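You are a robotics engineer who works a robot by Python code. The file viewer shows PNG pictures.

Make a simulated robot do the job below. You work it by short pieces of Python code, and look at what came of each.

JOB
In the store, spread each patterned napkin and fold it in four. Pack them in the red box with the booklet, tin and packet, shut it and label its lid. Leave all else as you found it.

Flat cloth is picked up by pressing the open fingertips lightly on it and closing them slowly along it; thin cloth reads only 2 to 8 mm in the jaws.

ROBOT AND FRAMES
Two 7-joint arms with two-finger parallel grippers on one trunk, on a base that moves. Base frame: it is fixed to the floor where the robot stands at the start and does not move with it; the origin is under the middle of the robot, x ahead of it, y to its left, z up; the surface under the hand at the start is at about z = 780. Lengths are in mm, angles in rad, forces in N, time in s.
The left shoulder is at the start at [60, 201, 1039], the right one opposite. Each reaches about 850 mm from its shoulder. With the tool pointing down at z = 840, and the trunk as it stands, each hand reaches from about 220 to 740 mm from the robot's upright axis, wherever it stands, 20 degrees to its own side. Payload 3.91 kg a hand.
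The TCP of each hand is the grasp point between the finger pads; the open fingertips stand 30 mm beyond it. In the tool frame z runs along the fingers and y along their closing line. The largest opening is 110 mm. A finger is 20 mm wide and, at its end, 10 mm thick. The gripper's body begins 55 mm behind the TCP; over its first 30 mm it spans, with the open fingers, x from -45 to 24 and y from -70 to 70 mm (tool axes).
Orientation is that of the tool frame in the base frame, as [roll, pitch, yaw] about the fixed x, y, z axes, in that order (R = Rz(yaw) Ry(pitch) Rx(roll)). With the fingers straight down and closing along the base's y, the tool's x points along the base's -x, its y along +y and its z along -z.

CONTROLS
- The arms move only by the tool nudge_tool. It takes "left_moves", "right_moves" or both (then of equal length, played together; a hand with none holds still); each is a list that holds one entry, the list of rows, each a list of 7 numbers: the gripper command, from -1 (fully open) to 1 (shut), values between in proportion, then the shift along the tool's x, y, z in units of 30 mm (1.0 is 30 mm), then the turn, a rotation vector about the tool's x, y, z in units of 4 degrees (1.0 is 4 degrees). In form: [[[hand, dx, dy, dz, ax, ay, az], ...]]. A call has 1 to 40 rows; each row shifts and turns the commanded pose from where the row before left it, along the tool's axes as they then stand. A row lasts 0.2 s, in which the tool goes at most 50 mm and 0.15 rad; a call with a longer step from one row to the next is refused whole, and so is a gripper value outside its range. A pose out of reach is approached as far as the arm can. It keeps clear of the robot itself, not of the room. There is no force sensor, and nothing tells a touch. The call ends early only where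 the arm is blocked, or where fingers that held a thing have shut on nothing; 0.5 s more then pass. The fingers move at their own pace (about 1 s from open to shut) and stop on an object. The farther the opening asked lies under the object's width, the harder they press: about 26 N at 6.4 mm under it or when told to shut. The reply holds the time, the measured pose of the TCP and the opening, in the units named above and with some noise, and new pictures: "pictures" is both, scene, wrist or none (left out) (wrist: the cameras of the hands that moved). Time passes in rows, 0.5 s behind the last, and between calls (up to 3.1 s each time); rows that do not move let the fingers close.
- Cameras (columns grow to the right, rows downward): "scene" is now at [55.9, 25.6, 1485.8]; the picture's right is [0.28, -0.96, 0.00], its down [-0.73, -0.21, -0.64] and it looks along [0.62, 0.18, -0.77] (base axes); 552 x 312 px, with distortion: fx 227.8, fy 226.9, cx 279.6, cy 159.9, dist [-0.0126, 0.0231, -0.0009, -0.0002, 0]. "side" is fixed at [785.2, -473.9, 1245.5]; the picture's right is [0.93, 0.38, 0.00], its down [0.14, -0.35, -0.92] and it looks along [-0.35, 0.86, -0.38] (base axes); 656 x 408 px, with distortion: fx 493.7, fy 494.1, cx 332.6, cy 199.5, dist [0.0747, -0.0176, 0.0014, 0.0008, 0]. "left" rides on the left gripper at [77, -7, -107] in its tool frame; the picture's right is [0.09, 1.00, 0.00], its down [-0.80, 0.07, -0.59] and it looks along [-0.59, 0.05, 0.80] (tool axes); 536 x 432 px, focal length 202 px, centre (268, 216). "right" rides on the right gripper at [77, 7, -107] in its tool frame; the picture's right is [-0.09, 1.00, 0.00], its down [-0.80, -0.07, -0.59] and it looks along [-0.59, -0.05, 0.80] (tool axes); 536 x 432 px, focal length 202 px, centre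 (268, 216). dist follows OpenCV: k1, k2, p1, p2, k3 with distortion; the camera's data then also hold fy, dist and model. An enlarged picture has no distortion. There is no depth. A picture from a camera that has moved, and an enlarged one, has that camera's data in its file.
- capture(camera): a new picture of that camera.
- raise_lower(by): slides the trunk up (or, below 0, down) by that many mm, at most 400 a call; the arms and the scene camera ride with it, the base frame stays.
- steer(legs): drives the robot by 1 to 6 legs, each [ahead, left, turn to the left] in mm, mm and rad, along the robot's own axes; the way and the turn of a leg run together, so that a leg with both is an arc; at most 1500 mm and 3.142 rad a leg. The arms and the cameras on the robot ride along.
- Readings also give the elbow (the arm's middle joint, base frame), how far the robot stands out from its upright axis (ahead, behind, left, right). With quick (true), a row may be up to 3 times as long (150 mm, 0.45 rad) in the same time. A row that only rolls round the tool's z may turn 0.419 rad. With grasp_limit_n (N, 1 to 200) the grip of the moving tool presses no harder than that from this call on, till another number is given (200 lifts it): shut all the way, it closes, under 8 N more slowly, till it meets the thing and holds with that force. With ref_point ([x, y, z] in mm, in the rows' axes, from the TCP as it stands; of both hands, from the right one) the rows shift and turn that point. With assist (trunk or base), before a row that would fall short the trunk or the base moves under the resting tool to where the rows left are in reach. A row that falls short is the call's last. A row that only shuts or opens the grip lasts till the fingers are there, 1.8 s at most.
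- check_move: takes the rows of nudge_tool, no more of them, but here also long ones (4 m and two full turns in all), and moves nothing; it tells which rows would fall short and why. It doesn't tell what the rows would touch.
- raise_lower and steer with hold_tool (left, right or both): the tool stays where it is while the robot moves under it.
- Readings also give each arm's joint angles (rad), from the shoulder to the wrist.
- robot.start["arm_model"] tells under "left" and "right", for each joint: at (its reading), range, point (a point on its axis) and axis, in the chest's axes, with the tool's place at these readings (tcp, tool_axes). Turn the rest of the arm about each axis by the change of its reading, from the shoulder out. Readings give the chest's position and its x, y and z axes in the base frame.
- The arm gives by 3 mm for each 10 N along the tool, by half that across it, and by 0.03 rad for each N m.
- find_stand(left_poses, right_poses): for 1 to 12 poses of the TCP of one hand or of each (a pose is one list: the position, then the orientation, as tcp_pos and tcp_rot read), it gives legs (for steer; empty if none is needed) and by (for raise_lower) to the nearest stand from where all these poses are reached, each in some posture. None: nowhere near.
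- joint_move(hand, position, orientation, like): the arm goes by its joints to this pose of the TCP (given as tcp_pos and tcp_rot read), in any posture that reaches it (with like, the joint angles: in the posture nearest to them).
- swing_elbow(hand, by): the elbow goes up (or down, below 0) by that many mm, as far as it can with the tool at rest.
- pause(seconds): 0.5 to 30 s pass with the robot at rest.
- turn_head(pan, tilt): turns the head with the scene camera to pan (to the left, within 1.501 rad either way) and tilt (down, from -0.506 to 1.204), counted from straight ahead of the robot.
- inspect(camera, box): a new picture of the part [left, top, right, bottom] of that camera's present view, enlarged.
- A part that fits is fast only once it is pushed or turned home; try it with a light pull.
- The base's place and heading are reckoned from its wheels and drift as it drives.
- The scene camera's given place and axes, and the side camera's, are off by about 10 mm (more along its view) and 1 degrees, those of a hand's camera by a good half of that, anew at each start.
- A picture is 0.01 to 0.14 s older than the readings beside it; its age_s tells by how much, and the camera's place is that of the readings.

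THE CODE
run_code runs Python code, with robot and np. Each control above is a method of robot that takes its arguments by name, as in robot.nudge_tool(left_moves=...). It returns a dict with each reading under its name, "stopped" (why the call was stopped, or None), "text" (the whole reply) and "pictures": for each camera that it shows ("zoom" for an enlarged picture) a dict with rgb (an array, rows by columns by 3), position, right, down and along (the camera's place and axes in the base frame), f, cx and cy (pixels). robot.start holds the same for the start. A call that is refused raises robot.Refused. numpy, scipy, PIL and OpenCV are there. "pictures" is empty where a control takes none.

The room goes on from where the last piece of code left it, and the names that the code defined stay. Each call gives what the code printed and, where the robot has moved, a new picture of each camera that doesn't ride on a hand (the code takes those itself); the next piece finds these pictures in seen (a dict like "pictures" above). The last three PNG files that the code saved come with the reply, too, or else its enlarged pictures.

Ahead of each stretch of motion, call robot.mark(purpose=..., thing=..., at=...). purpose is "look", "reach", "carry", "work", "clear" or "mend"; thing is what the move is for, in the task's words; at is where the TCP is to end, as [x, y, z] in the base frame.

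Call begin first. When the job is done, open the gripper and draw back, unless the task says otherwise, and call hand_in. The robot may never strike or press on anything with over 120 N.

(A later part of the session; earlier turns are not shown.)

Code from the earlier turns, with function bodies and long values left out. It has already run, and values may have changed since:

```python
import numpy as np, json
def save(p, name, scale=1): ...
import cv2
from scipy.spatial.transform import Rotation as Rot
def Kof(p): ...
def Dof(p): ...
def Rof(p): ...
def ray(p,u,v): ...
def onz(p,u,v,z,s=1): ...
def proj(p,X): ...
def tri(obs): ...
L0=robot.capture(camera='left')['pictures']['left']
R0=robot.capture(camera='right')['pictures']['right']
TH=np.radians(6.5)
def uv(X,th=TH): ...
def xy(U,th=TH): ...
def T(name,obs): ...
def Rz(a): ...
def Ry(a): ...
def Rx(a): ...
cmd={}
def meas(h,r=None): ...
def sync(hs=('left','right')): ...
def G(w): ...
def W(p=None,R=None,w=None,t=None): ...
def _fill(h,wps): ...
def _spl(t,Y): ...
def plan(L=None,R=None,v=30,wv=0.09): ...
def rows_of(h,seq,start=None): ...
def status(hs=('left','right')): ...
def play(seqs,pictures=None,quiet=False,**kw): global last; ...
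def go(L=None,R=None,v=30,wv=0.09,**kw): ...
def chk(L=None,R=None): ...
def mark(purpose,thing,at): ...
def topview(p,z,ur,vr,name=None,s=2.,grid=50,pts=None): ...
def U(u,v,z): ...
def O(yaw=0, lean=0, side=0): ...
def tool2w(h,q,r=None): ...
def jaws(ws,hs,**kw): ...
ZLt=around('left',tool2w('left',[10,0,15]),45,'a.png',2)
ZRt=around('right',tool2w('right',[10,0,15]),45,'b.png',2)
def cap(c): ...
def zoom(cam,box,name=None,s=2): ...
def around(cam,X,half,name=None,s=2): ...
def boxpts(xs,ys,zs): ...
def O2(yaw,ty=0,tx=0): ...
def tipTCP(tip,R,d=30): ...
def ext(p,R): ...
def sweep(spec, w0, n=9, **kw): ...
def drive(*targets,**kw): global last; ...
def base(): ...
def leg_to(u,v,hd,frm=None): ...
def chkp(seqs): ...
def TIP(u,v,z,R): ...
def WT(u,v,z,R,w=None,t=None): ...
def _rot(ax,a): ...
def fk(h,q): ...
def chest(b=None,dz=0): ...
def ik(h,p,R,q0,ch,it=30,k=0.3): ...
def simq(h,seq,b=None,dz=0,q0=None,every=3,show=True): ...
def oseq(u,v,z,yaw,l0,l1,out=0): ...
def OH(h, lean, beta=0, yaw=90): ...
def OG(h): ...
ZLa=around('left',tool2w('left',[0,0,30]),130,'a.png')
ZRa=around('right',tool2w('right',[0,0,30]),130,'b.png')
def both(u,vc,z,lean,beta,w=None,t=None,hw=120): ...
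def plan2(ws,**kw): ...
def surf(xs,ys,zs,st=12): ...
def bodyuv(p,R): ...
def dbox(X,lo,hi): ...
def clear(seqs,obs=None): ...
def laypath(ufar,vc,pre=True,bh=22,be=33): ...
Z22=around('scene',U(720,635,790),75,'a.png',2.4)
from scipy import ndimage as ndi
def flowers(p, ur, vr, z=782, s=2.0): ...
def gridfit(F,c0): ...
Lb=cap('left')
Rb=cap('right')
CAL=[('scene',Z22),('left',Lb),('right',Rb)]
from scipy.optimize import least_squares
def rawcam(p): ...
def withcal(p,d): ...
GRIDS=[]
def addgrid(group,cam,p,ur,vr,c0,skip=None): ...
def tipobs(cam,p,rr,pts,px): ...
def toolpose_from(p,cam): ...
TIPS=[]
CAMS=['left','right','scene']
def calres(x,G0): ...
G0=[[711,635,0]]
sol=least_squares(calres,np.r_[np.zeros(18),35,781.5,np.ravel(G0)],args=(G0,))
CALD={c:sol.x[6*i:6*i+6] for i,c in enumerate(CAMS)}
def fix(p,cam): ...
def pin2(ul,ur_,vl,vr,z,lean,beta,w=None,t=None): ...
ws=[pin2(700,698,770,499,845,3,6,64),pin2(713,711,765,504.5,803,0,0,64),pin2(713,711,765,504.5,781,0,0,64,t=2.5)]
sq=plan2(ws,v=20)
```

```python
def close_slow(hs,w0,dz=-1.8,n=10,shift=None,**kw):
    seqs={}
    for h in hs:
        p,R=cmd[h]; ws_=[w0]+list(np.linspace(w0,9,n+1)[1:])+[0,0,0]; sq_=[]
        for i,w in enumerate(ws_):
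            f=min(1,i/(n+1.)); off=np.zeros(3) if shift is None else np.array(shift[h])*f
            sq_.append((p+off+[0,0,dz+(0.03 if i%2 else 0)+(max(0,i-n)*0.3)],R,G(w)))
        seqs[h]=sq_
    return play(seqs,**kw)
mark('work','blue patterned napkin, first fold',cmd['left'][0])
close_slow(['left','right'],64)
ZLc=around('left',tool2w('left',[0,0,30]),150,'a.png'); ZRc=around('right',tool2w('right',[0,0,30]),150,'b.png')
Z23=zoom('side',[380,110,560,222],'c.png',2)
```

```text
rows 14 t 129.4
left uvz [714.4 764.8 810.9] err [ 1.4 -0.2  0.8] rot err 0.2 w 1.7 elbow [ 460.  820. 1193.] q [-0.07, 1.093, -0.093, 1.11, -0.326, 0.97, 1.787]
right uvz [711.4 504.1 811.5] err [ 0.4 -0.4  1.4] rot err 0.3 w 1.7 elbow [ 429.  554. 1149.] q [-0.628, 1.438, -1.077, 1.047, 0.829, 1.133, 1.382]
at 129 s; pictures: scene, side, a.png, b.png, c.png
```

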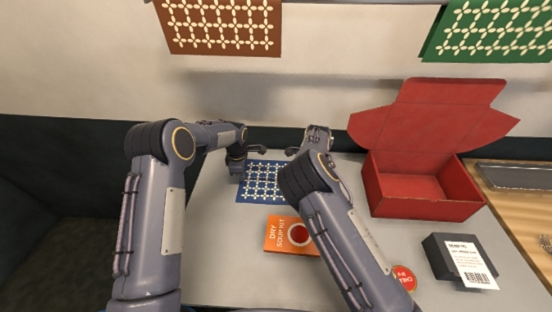

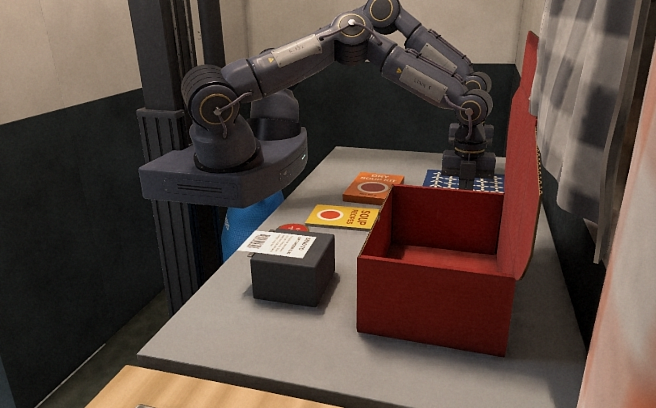

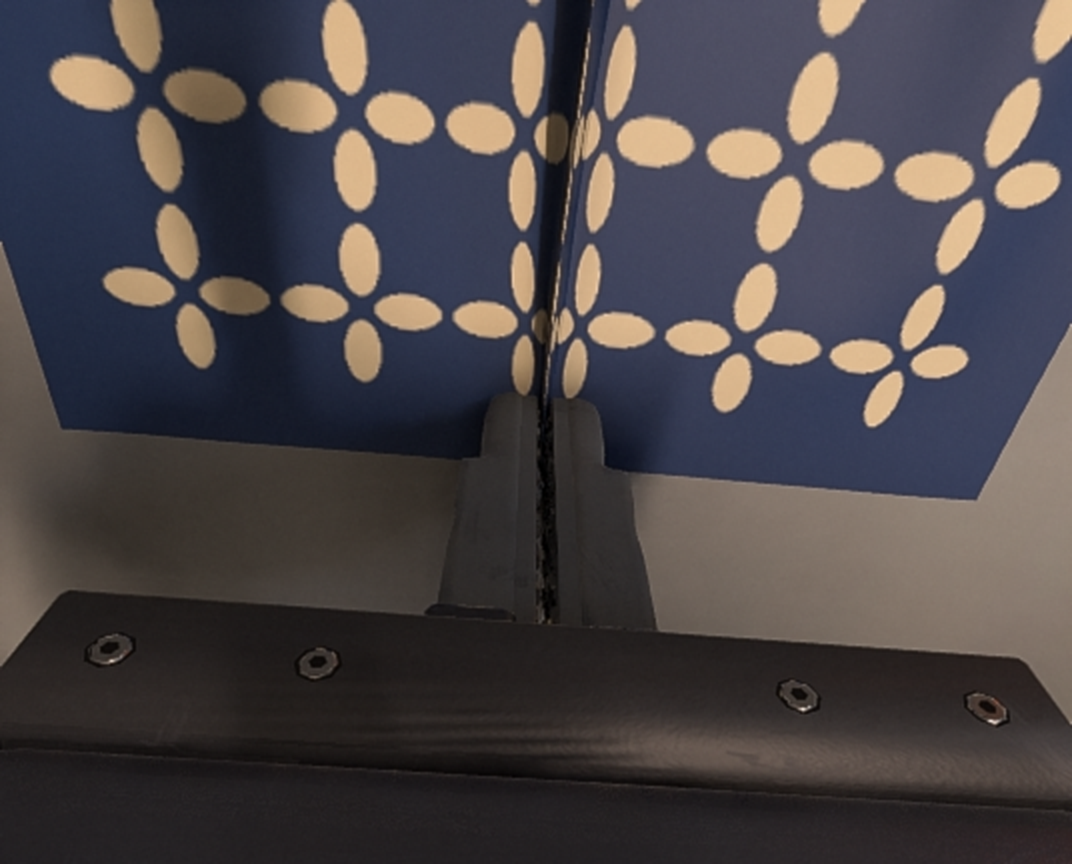

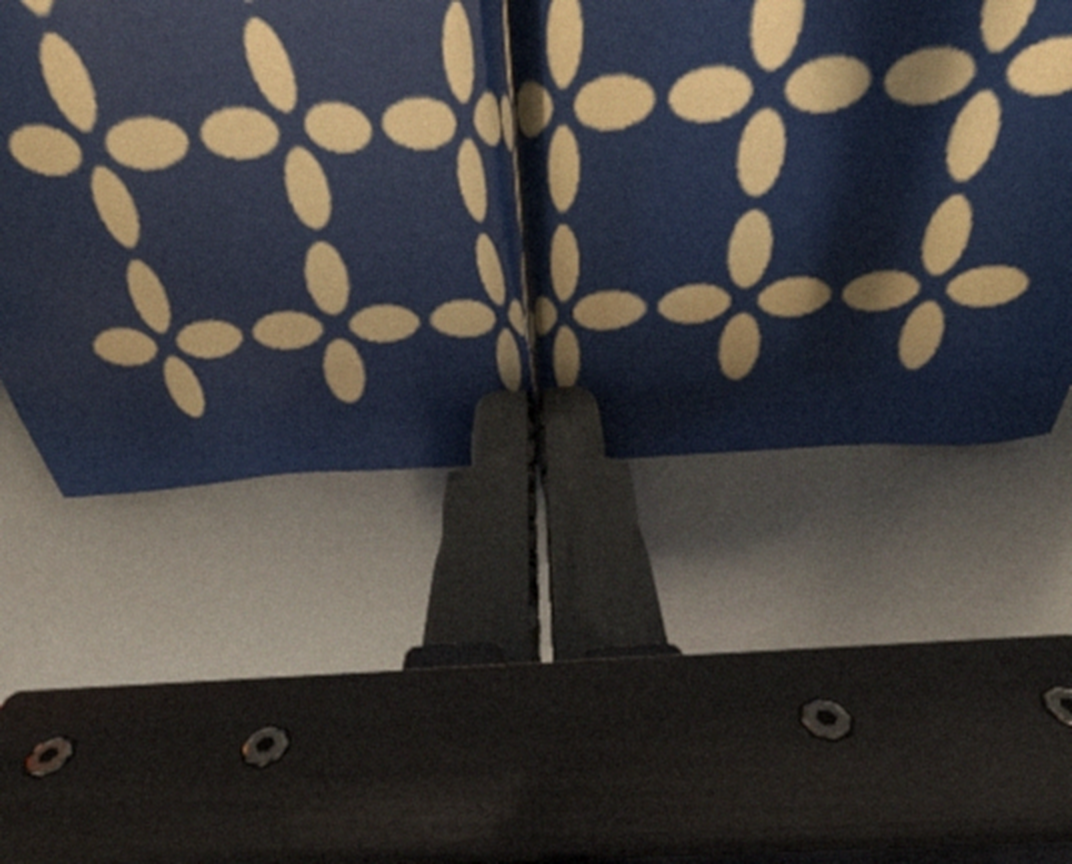

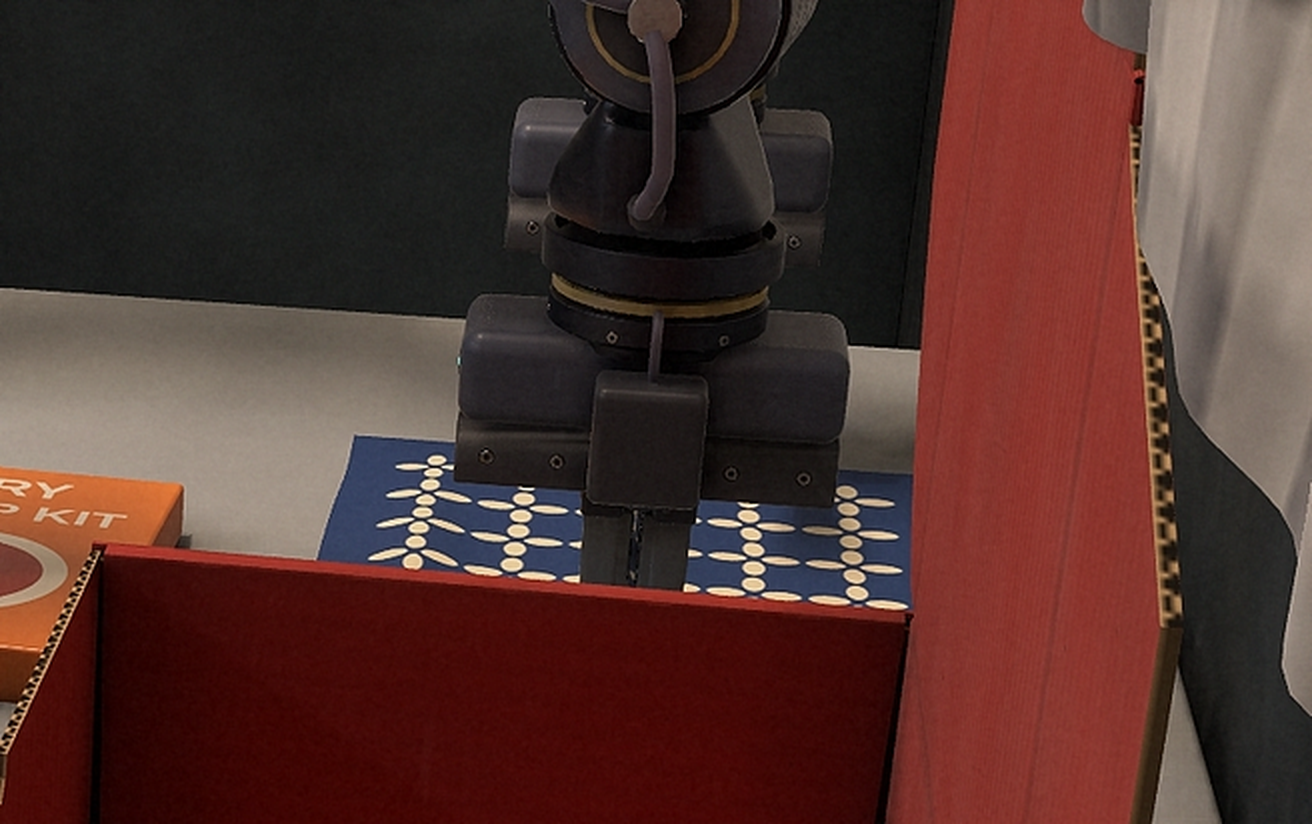

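```python
vl,vr_=765,504.5
ws=[pin2(716,714,vl,vr_,830,0,0,0),pin2(735,735,vl,vr_,895,6,0),pin2(748,748,vl,vr_,906,10,0,t=2)]
sq=plan2(ws,v=18); clear(sq)
mark('work','blue patterned napkin, first fold',TIP(630,vl,792,OH('left',20,0)))
if 'every row' in chkp(sq): play(sq)
save(cap('left'),'a.png',2)
Z23=zoom('side',[380,80,560,222],'c.png',2)
```

```text
left clearance {}
  right clearance {}
9 rows: every row is in reach
rows 9 t 131.7
left uvz [743.9 764.3 934.4] err [ 1.1 -0.7 -1.1] rot err 0.3 w 1.7 elbow [ 421.  826. 1251.] q [-0.14, 0.894, -0.075, 1.096, -0.36, 1.031, 1.805]
right uvz [742.9 503.9 934.8] err [ 0.1 -0.6 -0.7] rot err 0.2 w 1.7 elbow [ 403.  547. 1207.] q [-0.71, 1.265, -1.171, 1.019, 0.777, 1.176, 1.415]
at 132 s; pictures: scene, side, a.png, c.png
```

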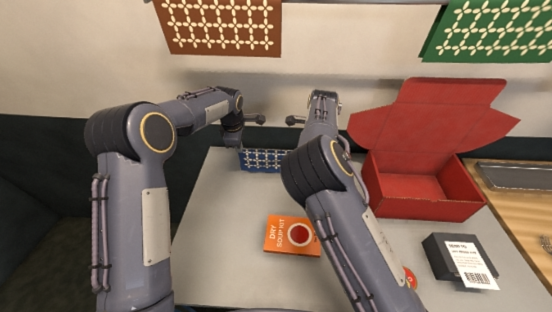

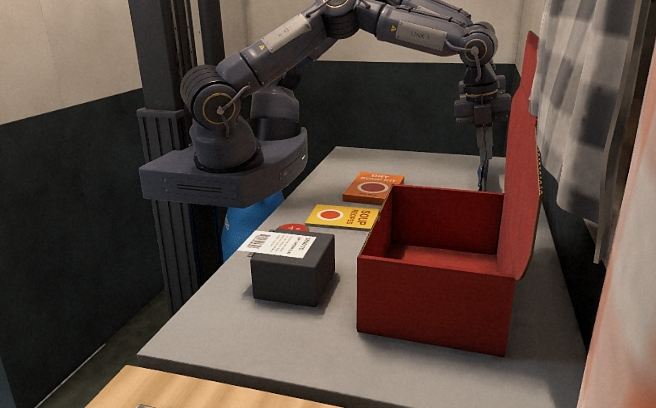

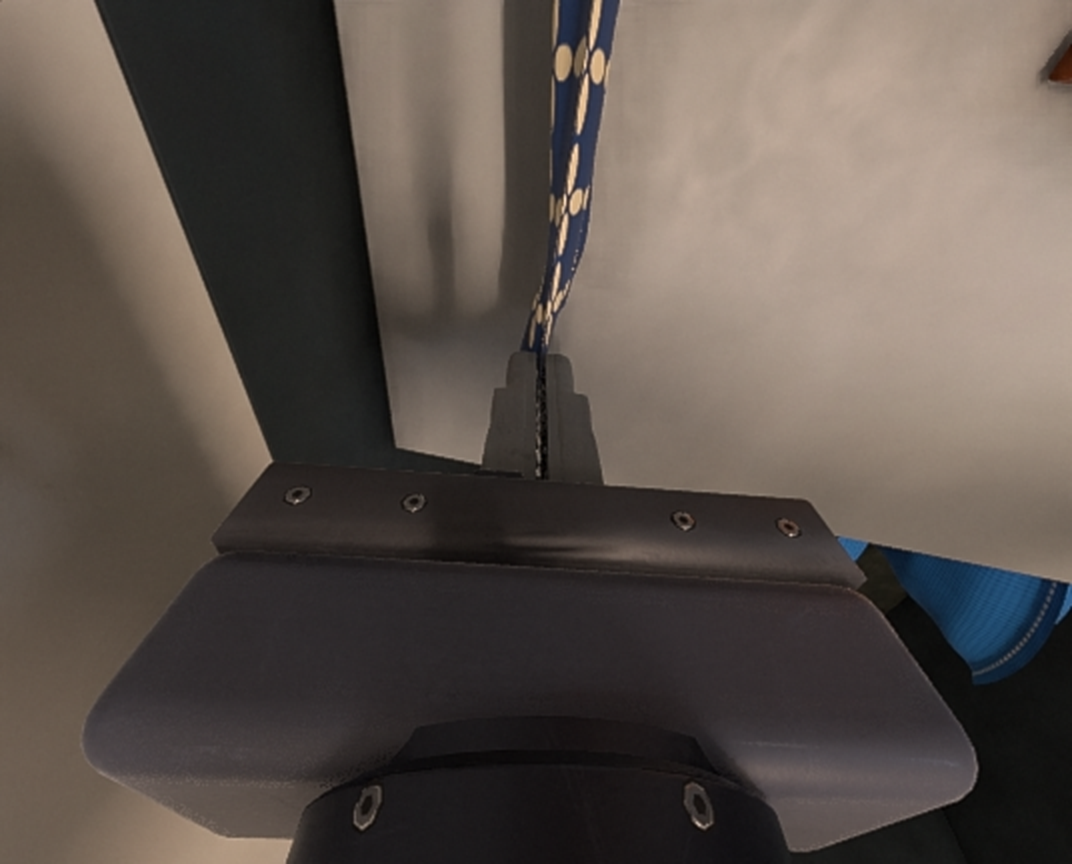

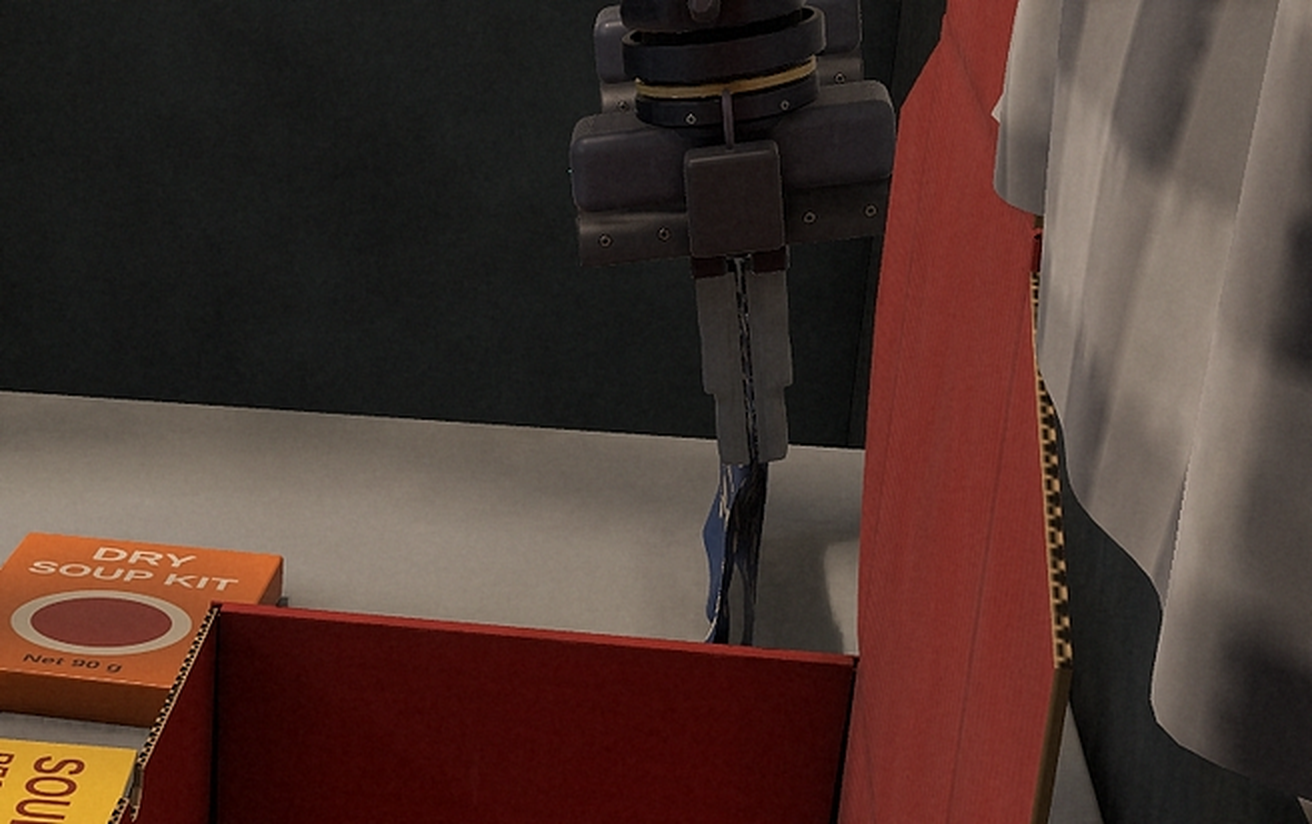

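```python
ws=[pin2(738,738,vl,vr_,888,12,0,0),pin2(705,705,vl,vr_,871,15,0),pin2(658,658,vl,vr_,825,19,0),pin2(632,632,vl,vr_,800,21,0),pin2(628,628,vl,vr_,791,21,0,t=1.5)]
sq=plan2(ws,v=16); clear(sq)
if 'every row' in chkp(sq): play(sq,quiet=True)
mark('clear','blue patterned napkin',TIP(610,790,870,OH('left',10,0)))
ws=[pin2(622,622,vl,vr_,797,20,0,36,t=3),pin2(612,612,vl+14,vr_-14,830,16,3,50,t=2),pin2(615,600,vl+22,vr_-40,875,10,6,60)]
play(plan2(ws,v=18))
Z22=around('scene',U(680,635,790),75,'a.png',2.4)
save(cap('left'),'b.png',2); save(cap('right'),'c.png',2)
```

```text
left clearance {}
  right clearance {'packet': (43, 11)}
12 rows: every row is in reach
rows 9 t 137.1
left uvz [610.4 789.7 902.9] err [ 0.6 -0.5 -1.5] rot err 0.4 w 59.4 elbow [ 345.  883. 1305.] q [-0.012, 0.578, -0.014, 1.744, -0.382, 0.675, 1.813]
right uvz [595.3 460.8 903.2] err [ 0.5 -0.6 -1.2] rot err 0.1 w 60.2 elbow [ 326.  530. 1294.] q [-0.929, 0.976, -1.126, 1.785, 0.866, 0.81, 1.037]
at 137 s; pictures: scene, side, a.png, b.png, c.png
```

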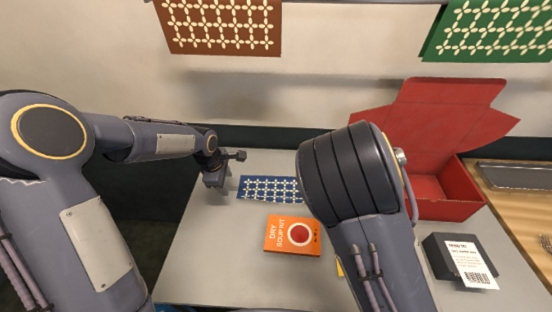

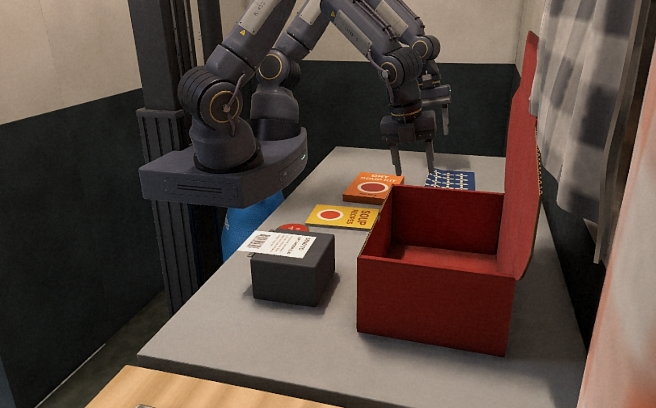

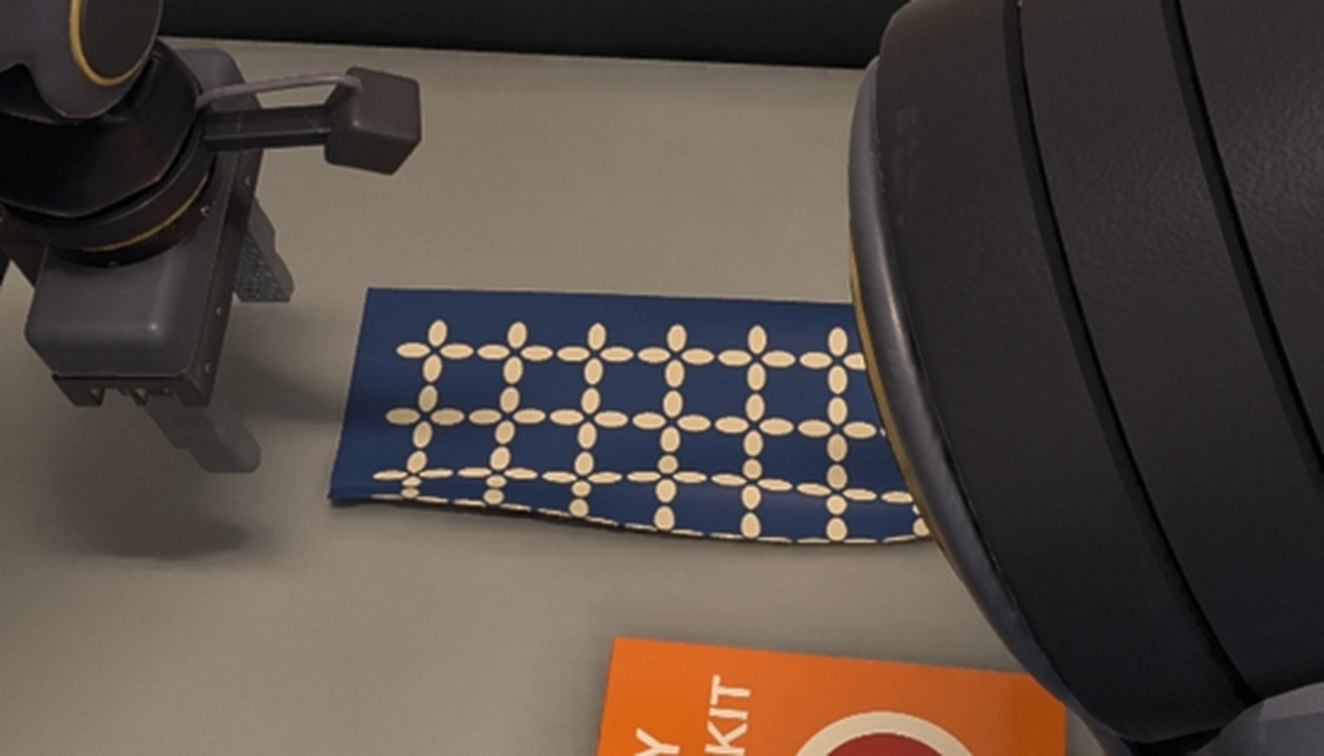

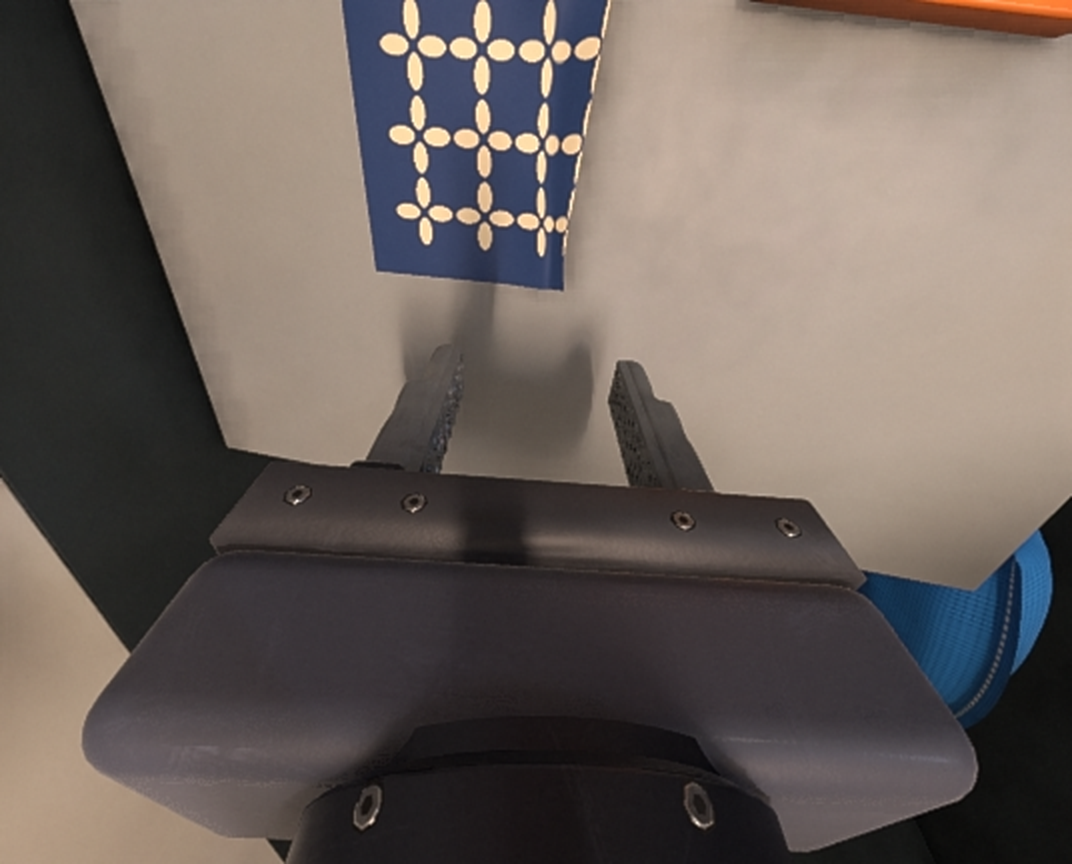

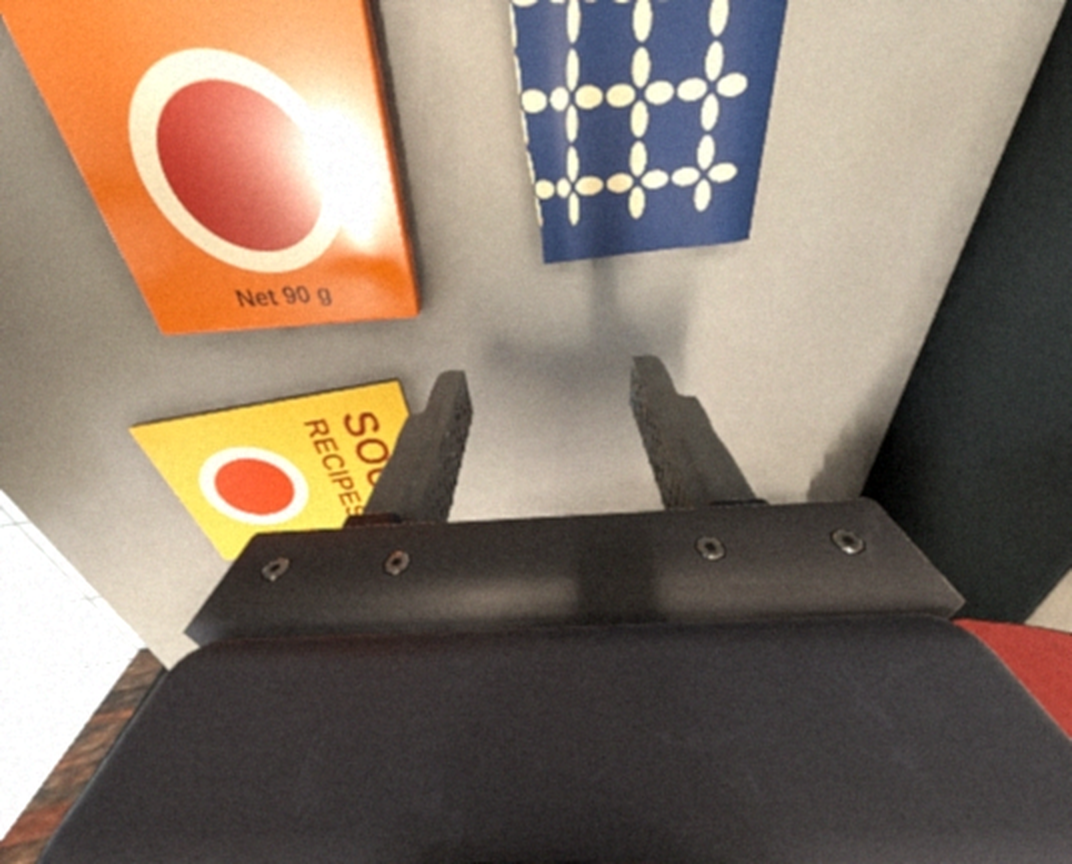

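```python
Lc=cap('left'); Rc=cap('right')
T('crease L',[(Z22,329,498,2.4),(Lc,564,290,2)]); T('hem L',[(Z22,369,288,2.4),(Lc,377,270,2)])
T('fl3 L',[(Z22,415,474,2.4),(Lc,542,222,2)]); T('fl2 L',[(Z22,425,417,2.4),(Lc,484,217,2)])
T('fl3 L3',[(Z22,583,477,2.4),(Lc,550,50,2)])
print('right: hem',uv(onz(Rc,749,240,784,2)),'crease',uv(onz(Rc,545,264,795,2)))
Z23=zoom('side',[415,160,505,200],'a.png',2)
ZLc=around('left',U(660,745,790),80,'b.png'); ZRc=around('right',U(660,520,790),80,'c.png')
```

```text
crease L [525.2 833.3 793.5] uv [616.1 768.5 793.5] [0.0, 0.0]
hem L [635.8 848.5 789. ] uv [727.8 771.1 789. ] [0.1, 0.1]
fl3 L [544.5 803.6 789.1] uv [632.  736.8 789.1] [0.1, 0.1]
fl2 L [577.3 808.5 782.2] uv [665.2 738.  782.2] [0.1, 0.1]
fl3 L3 [555.5 736.6 786.4] uv [635.3 669.  786.4] [0.6, 0.6]
right: hem [734.  495.8 784. ] crease [615.1 497.7 795. ]
at 137 s; pictures: a.png, b.png, c.png
```

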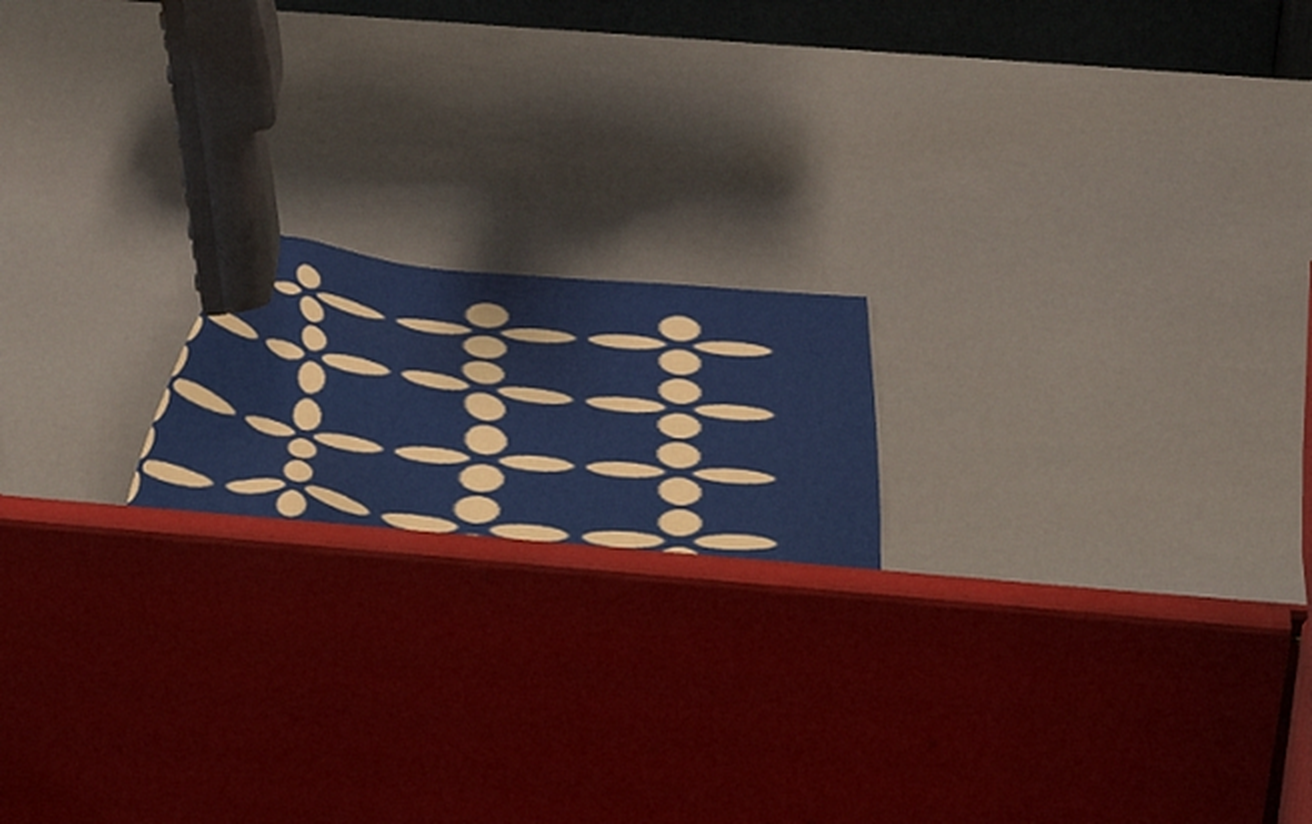

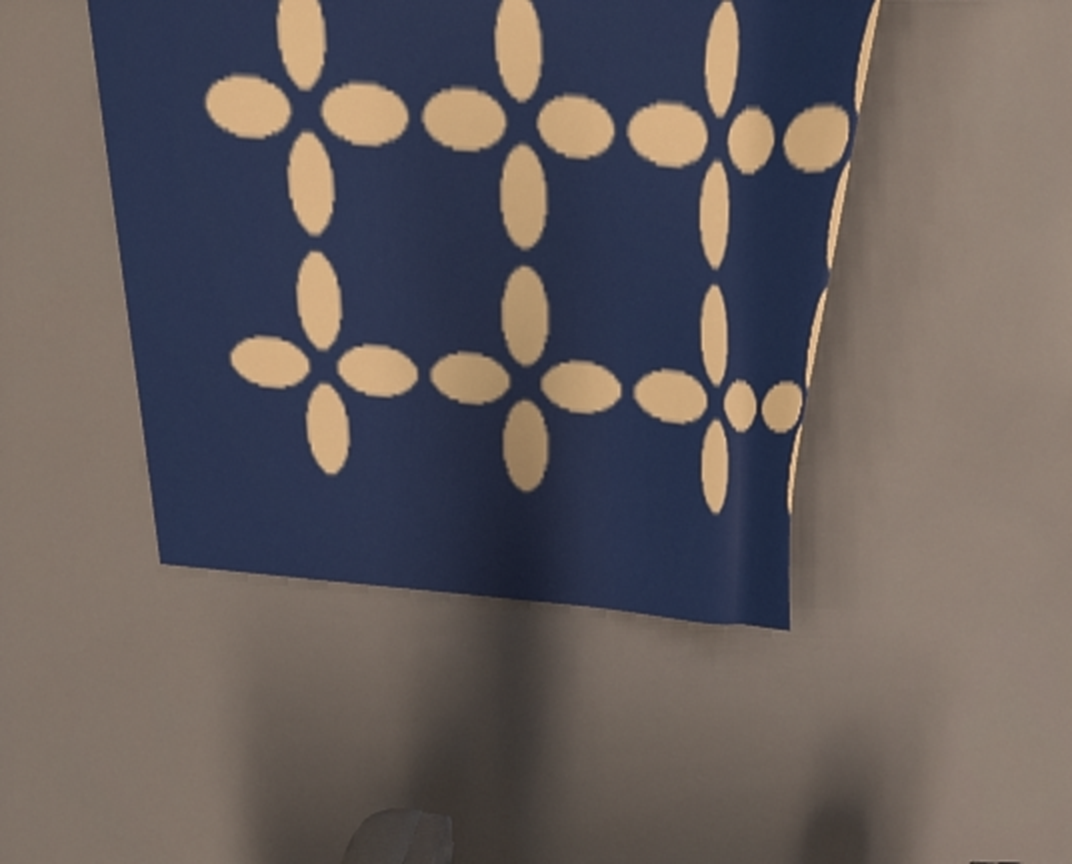

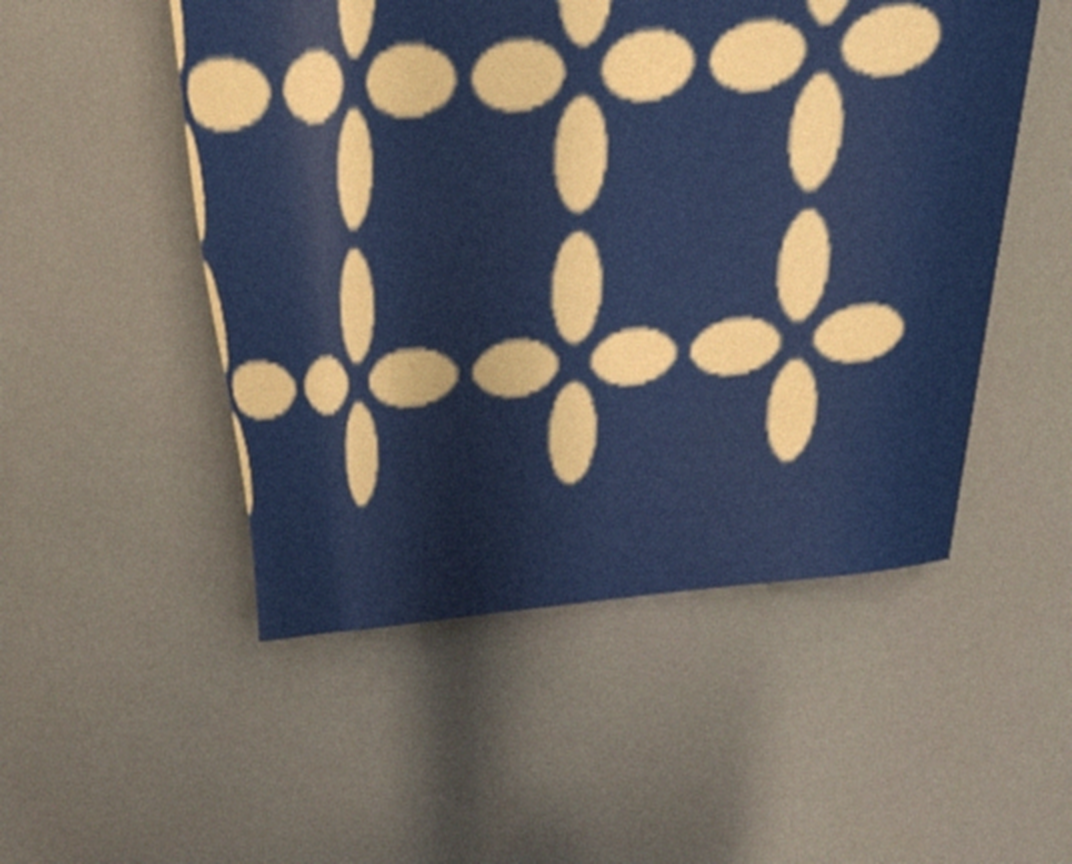

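```python
def OV(side=0,lean=0,yaw=0): return O(yaw,lean,side)
Lw=[WT(615,830,915,OH('left',18,18),50),WT(620,860,970,OH('left',30,32),40),WT(625,868,1000,OH('left',38,36),34),WT(625,868,1002,OH('left',38,36),32)]
Rw=[WT(625,520,880,OV(0,6,-60),62),WT(660,610,850,OV(0,2,-15),64),WT(669,634,812,OV(0,0,0),64),WT(669,634,782,OV(0,0,0),64,t=2.5)]
sq=plan(L=Lw,R=Rw,v=24,wv=0.12); clear(sq)
mark('reach','blue patterned napkin, middle of the strip',Rw[-1]['p'])
if 'every row' in chkp(sq): play(sq)
ZRc=around('right',tool2w('right',[0,0,30]),150,'b.png')
```

```text
left clearance {}
  right clearance {}
18 rows: every row is in reach
rows 18 t 141.6
left uvz [ 610.8  885.8 1019.6] err [ 0.7  0.2 -1.5] rot err 0.3 w 30.8 elbow [ 235.  986. 1303.] q [0.909, 0.365, 0.586, 1.719, 0.468, 0.791, 0.576]
right uvz [669.3 633.8 811.9] err [ 0.3 -0.2 -0.1] rot err 0.2 w 63.0 elbow [ 402.  577. 1174.] q [-0.752, 1.391, -0.742, 1.031, 0.494, 1.044, 0.206]
at 142 s; pictures: scene, side, b.png
```

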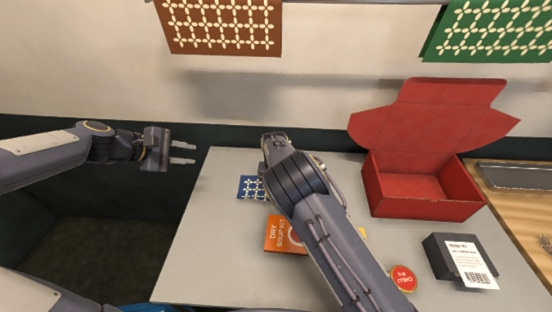

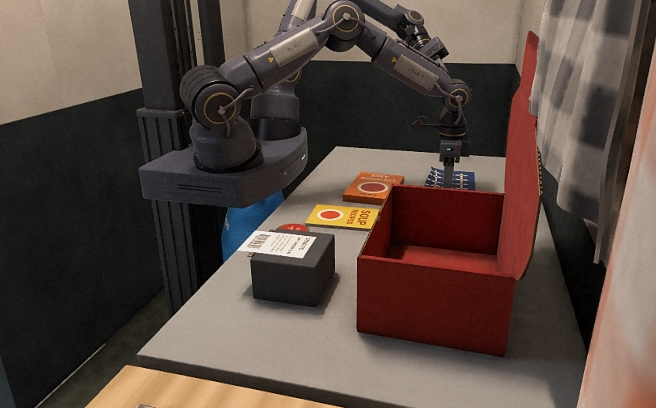

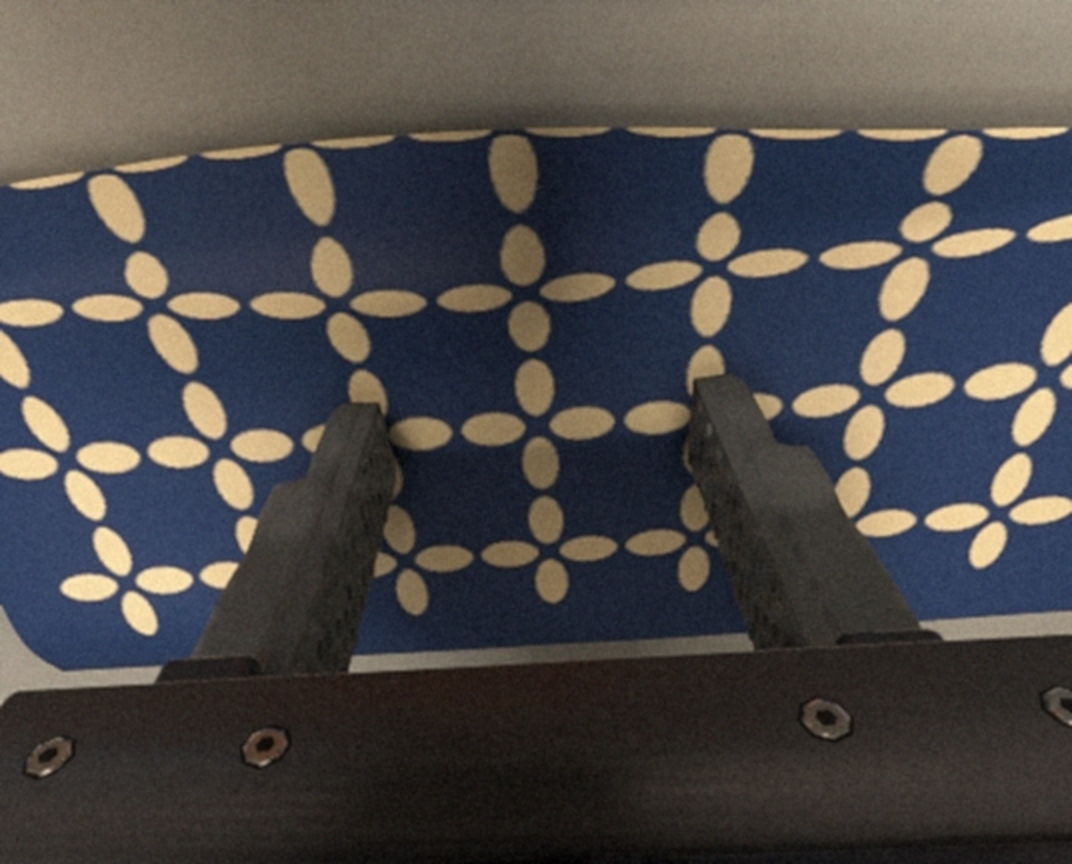

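```python
mark('work','blue patterned napkin, second fold',cmd['right'][0])
close_slow(['right'],64,dz=-2.6)
ZRc=around('right',tool2w('right',[0,0,30]),170,'b.png')
ZLc=around('left',U(670,634,790),70,'a.png')
```

```text
rows 14 t 150.7
right uvz [669.7 634.9 811.8] err [0.7 0.9 1.5] rot err 0.2 w 2.0 elbow [ 402.  577. 1173.] q [-0.75, 1.393, -0.738, 1.026, 0.492, 1.045, 0.208]
at 151 s; pictures: scene, side, b.png, a.png
```

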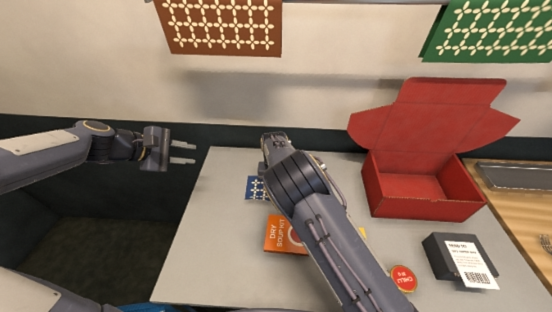

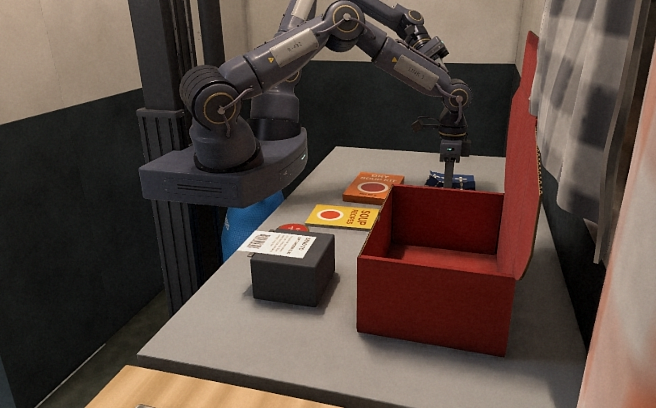

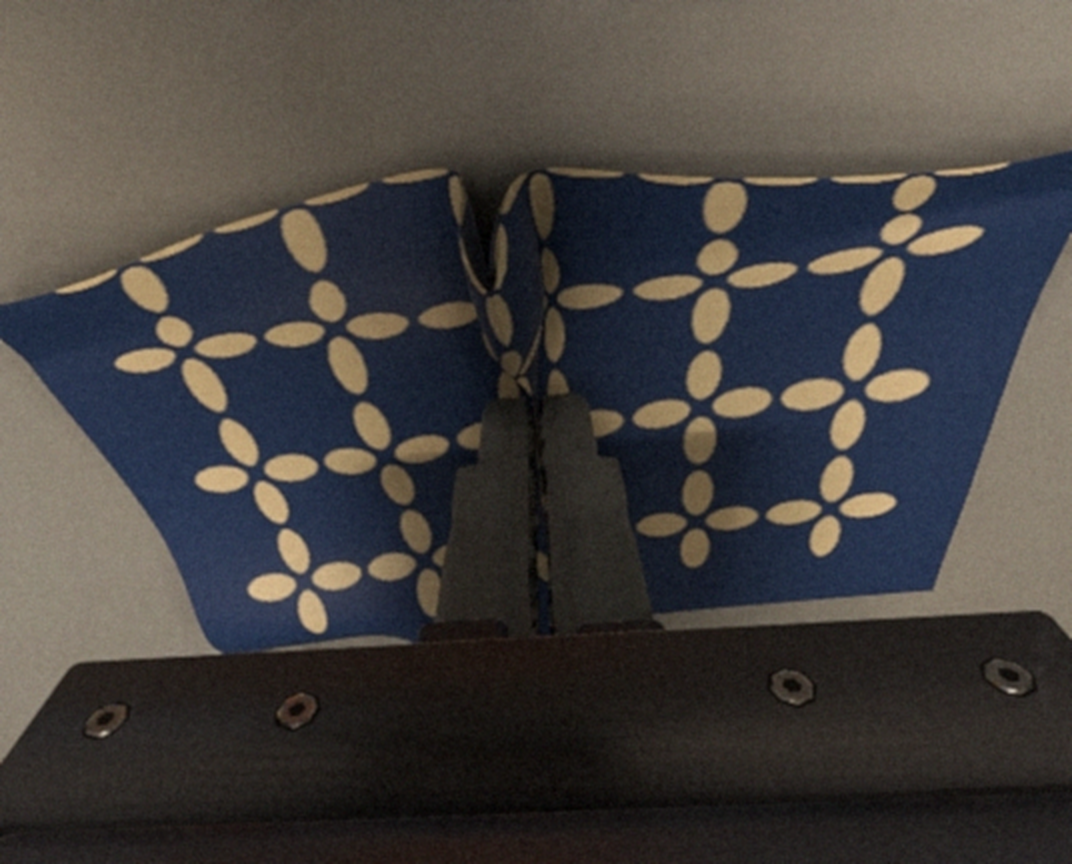

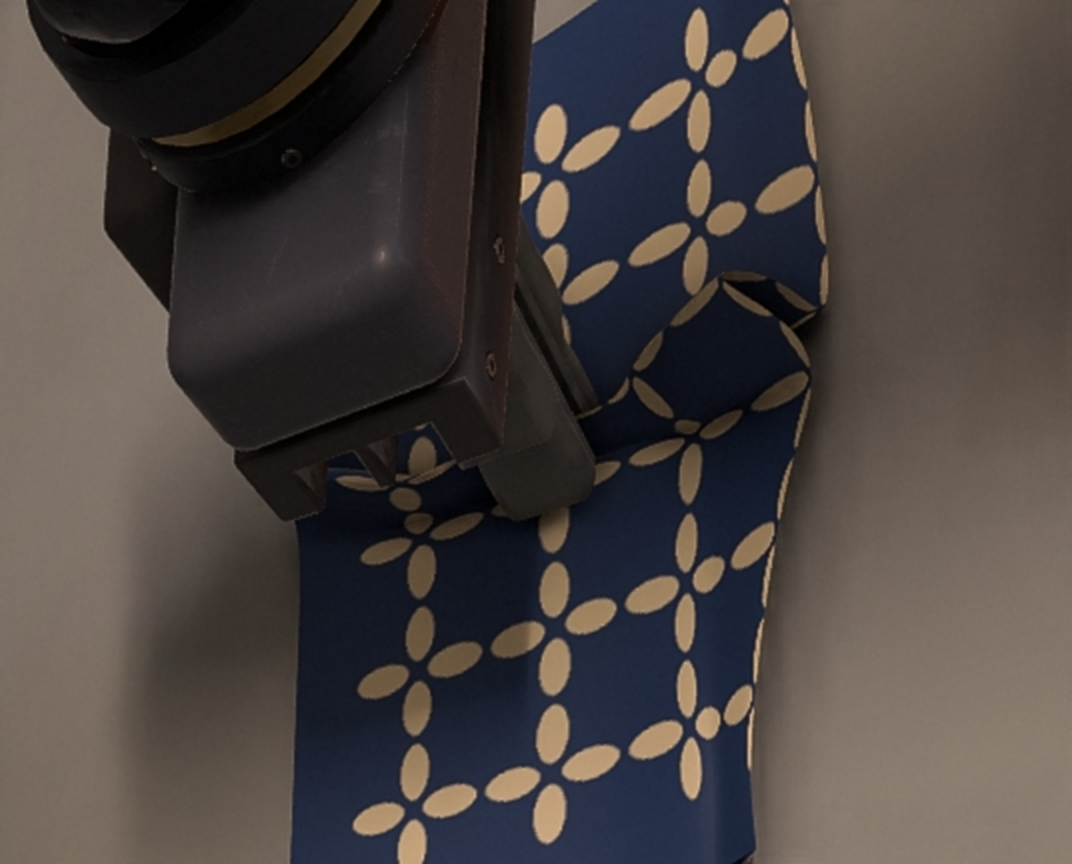

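```python
Rw=[WT(669,632,835,OV(0),0),WT(669,610,900,OV(0),0),WT(669,560,912,OV(0),0)]
sq=plan(R=Rw,v=18)
if 'every row' in chkp(sq): play(sq)
ZRc=around('right',tool2w('right',[0,0,50]),150,'b.png')
ZLc=around('left',U(670,560,850),60,'a.png')
Z23=around('side',U(670,560,870),60,'c.png',2)
```

```text
10 rows: every row is in reach
rows 10 t 153.2
right uvz [669.5 559.9 941.6] err [ 0.5 -0.1 -0.4] rot err 0.2 w 2.0 elbow [ 375.  527. 1255.] q [-0.766, 1.096, -0.819, 1.134, 0.396, 1.218, 0.103]
at 154 s; pictures: scene, side, b.png, a.png, c.png
```

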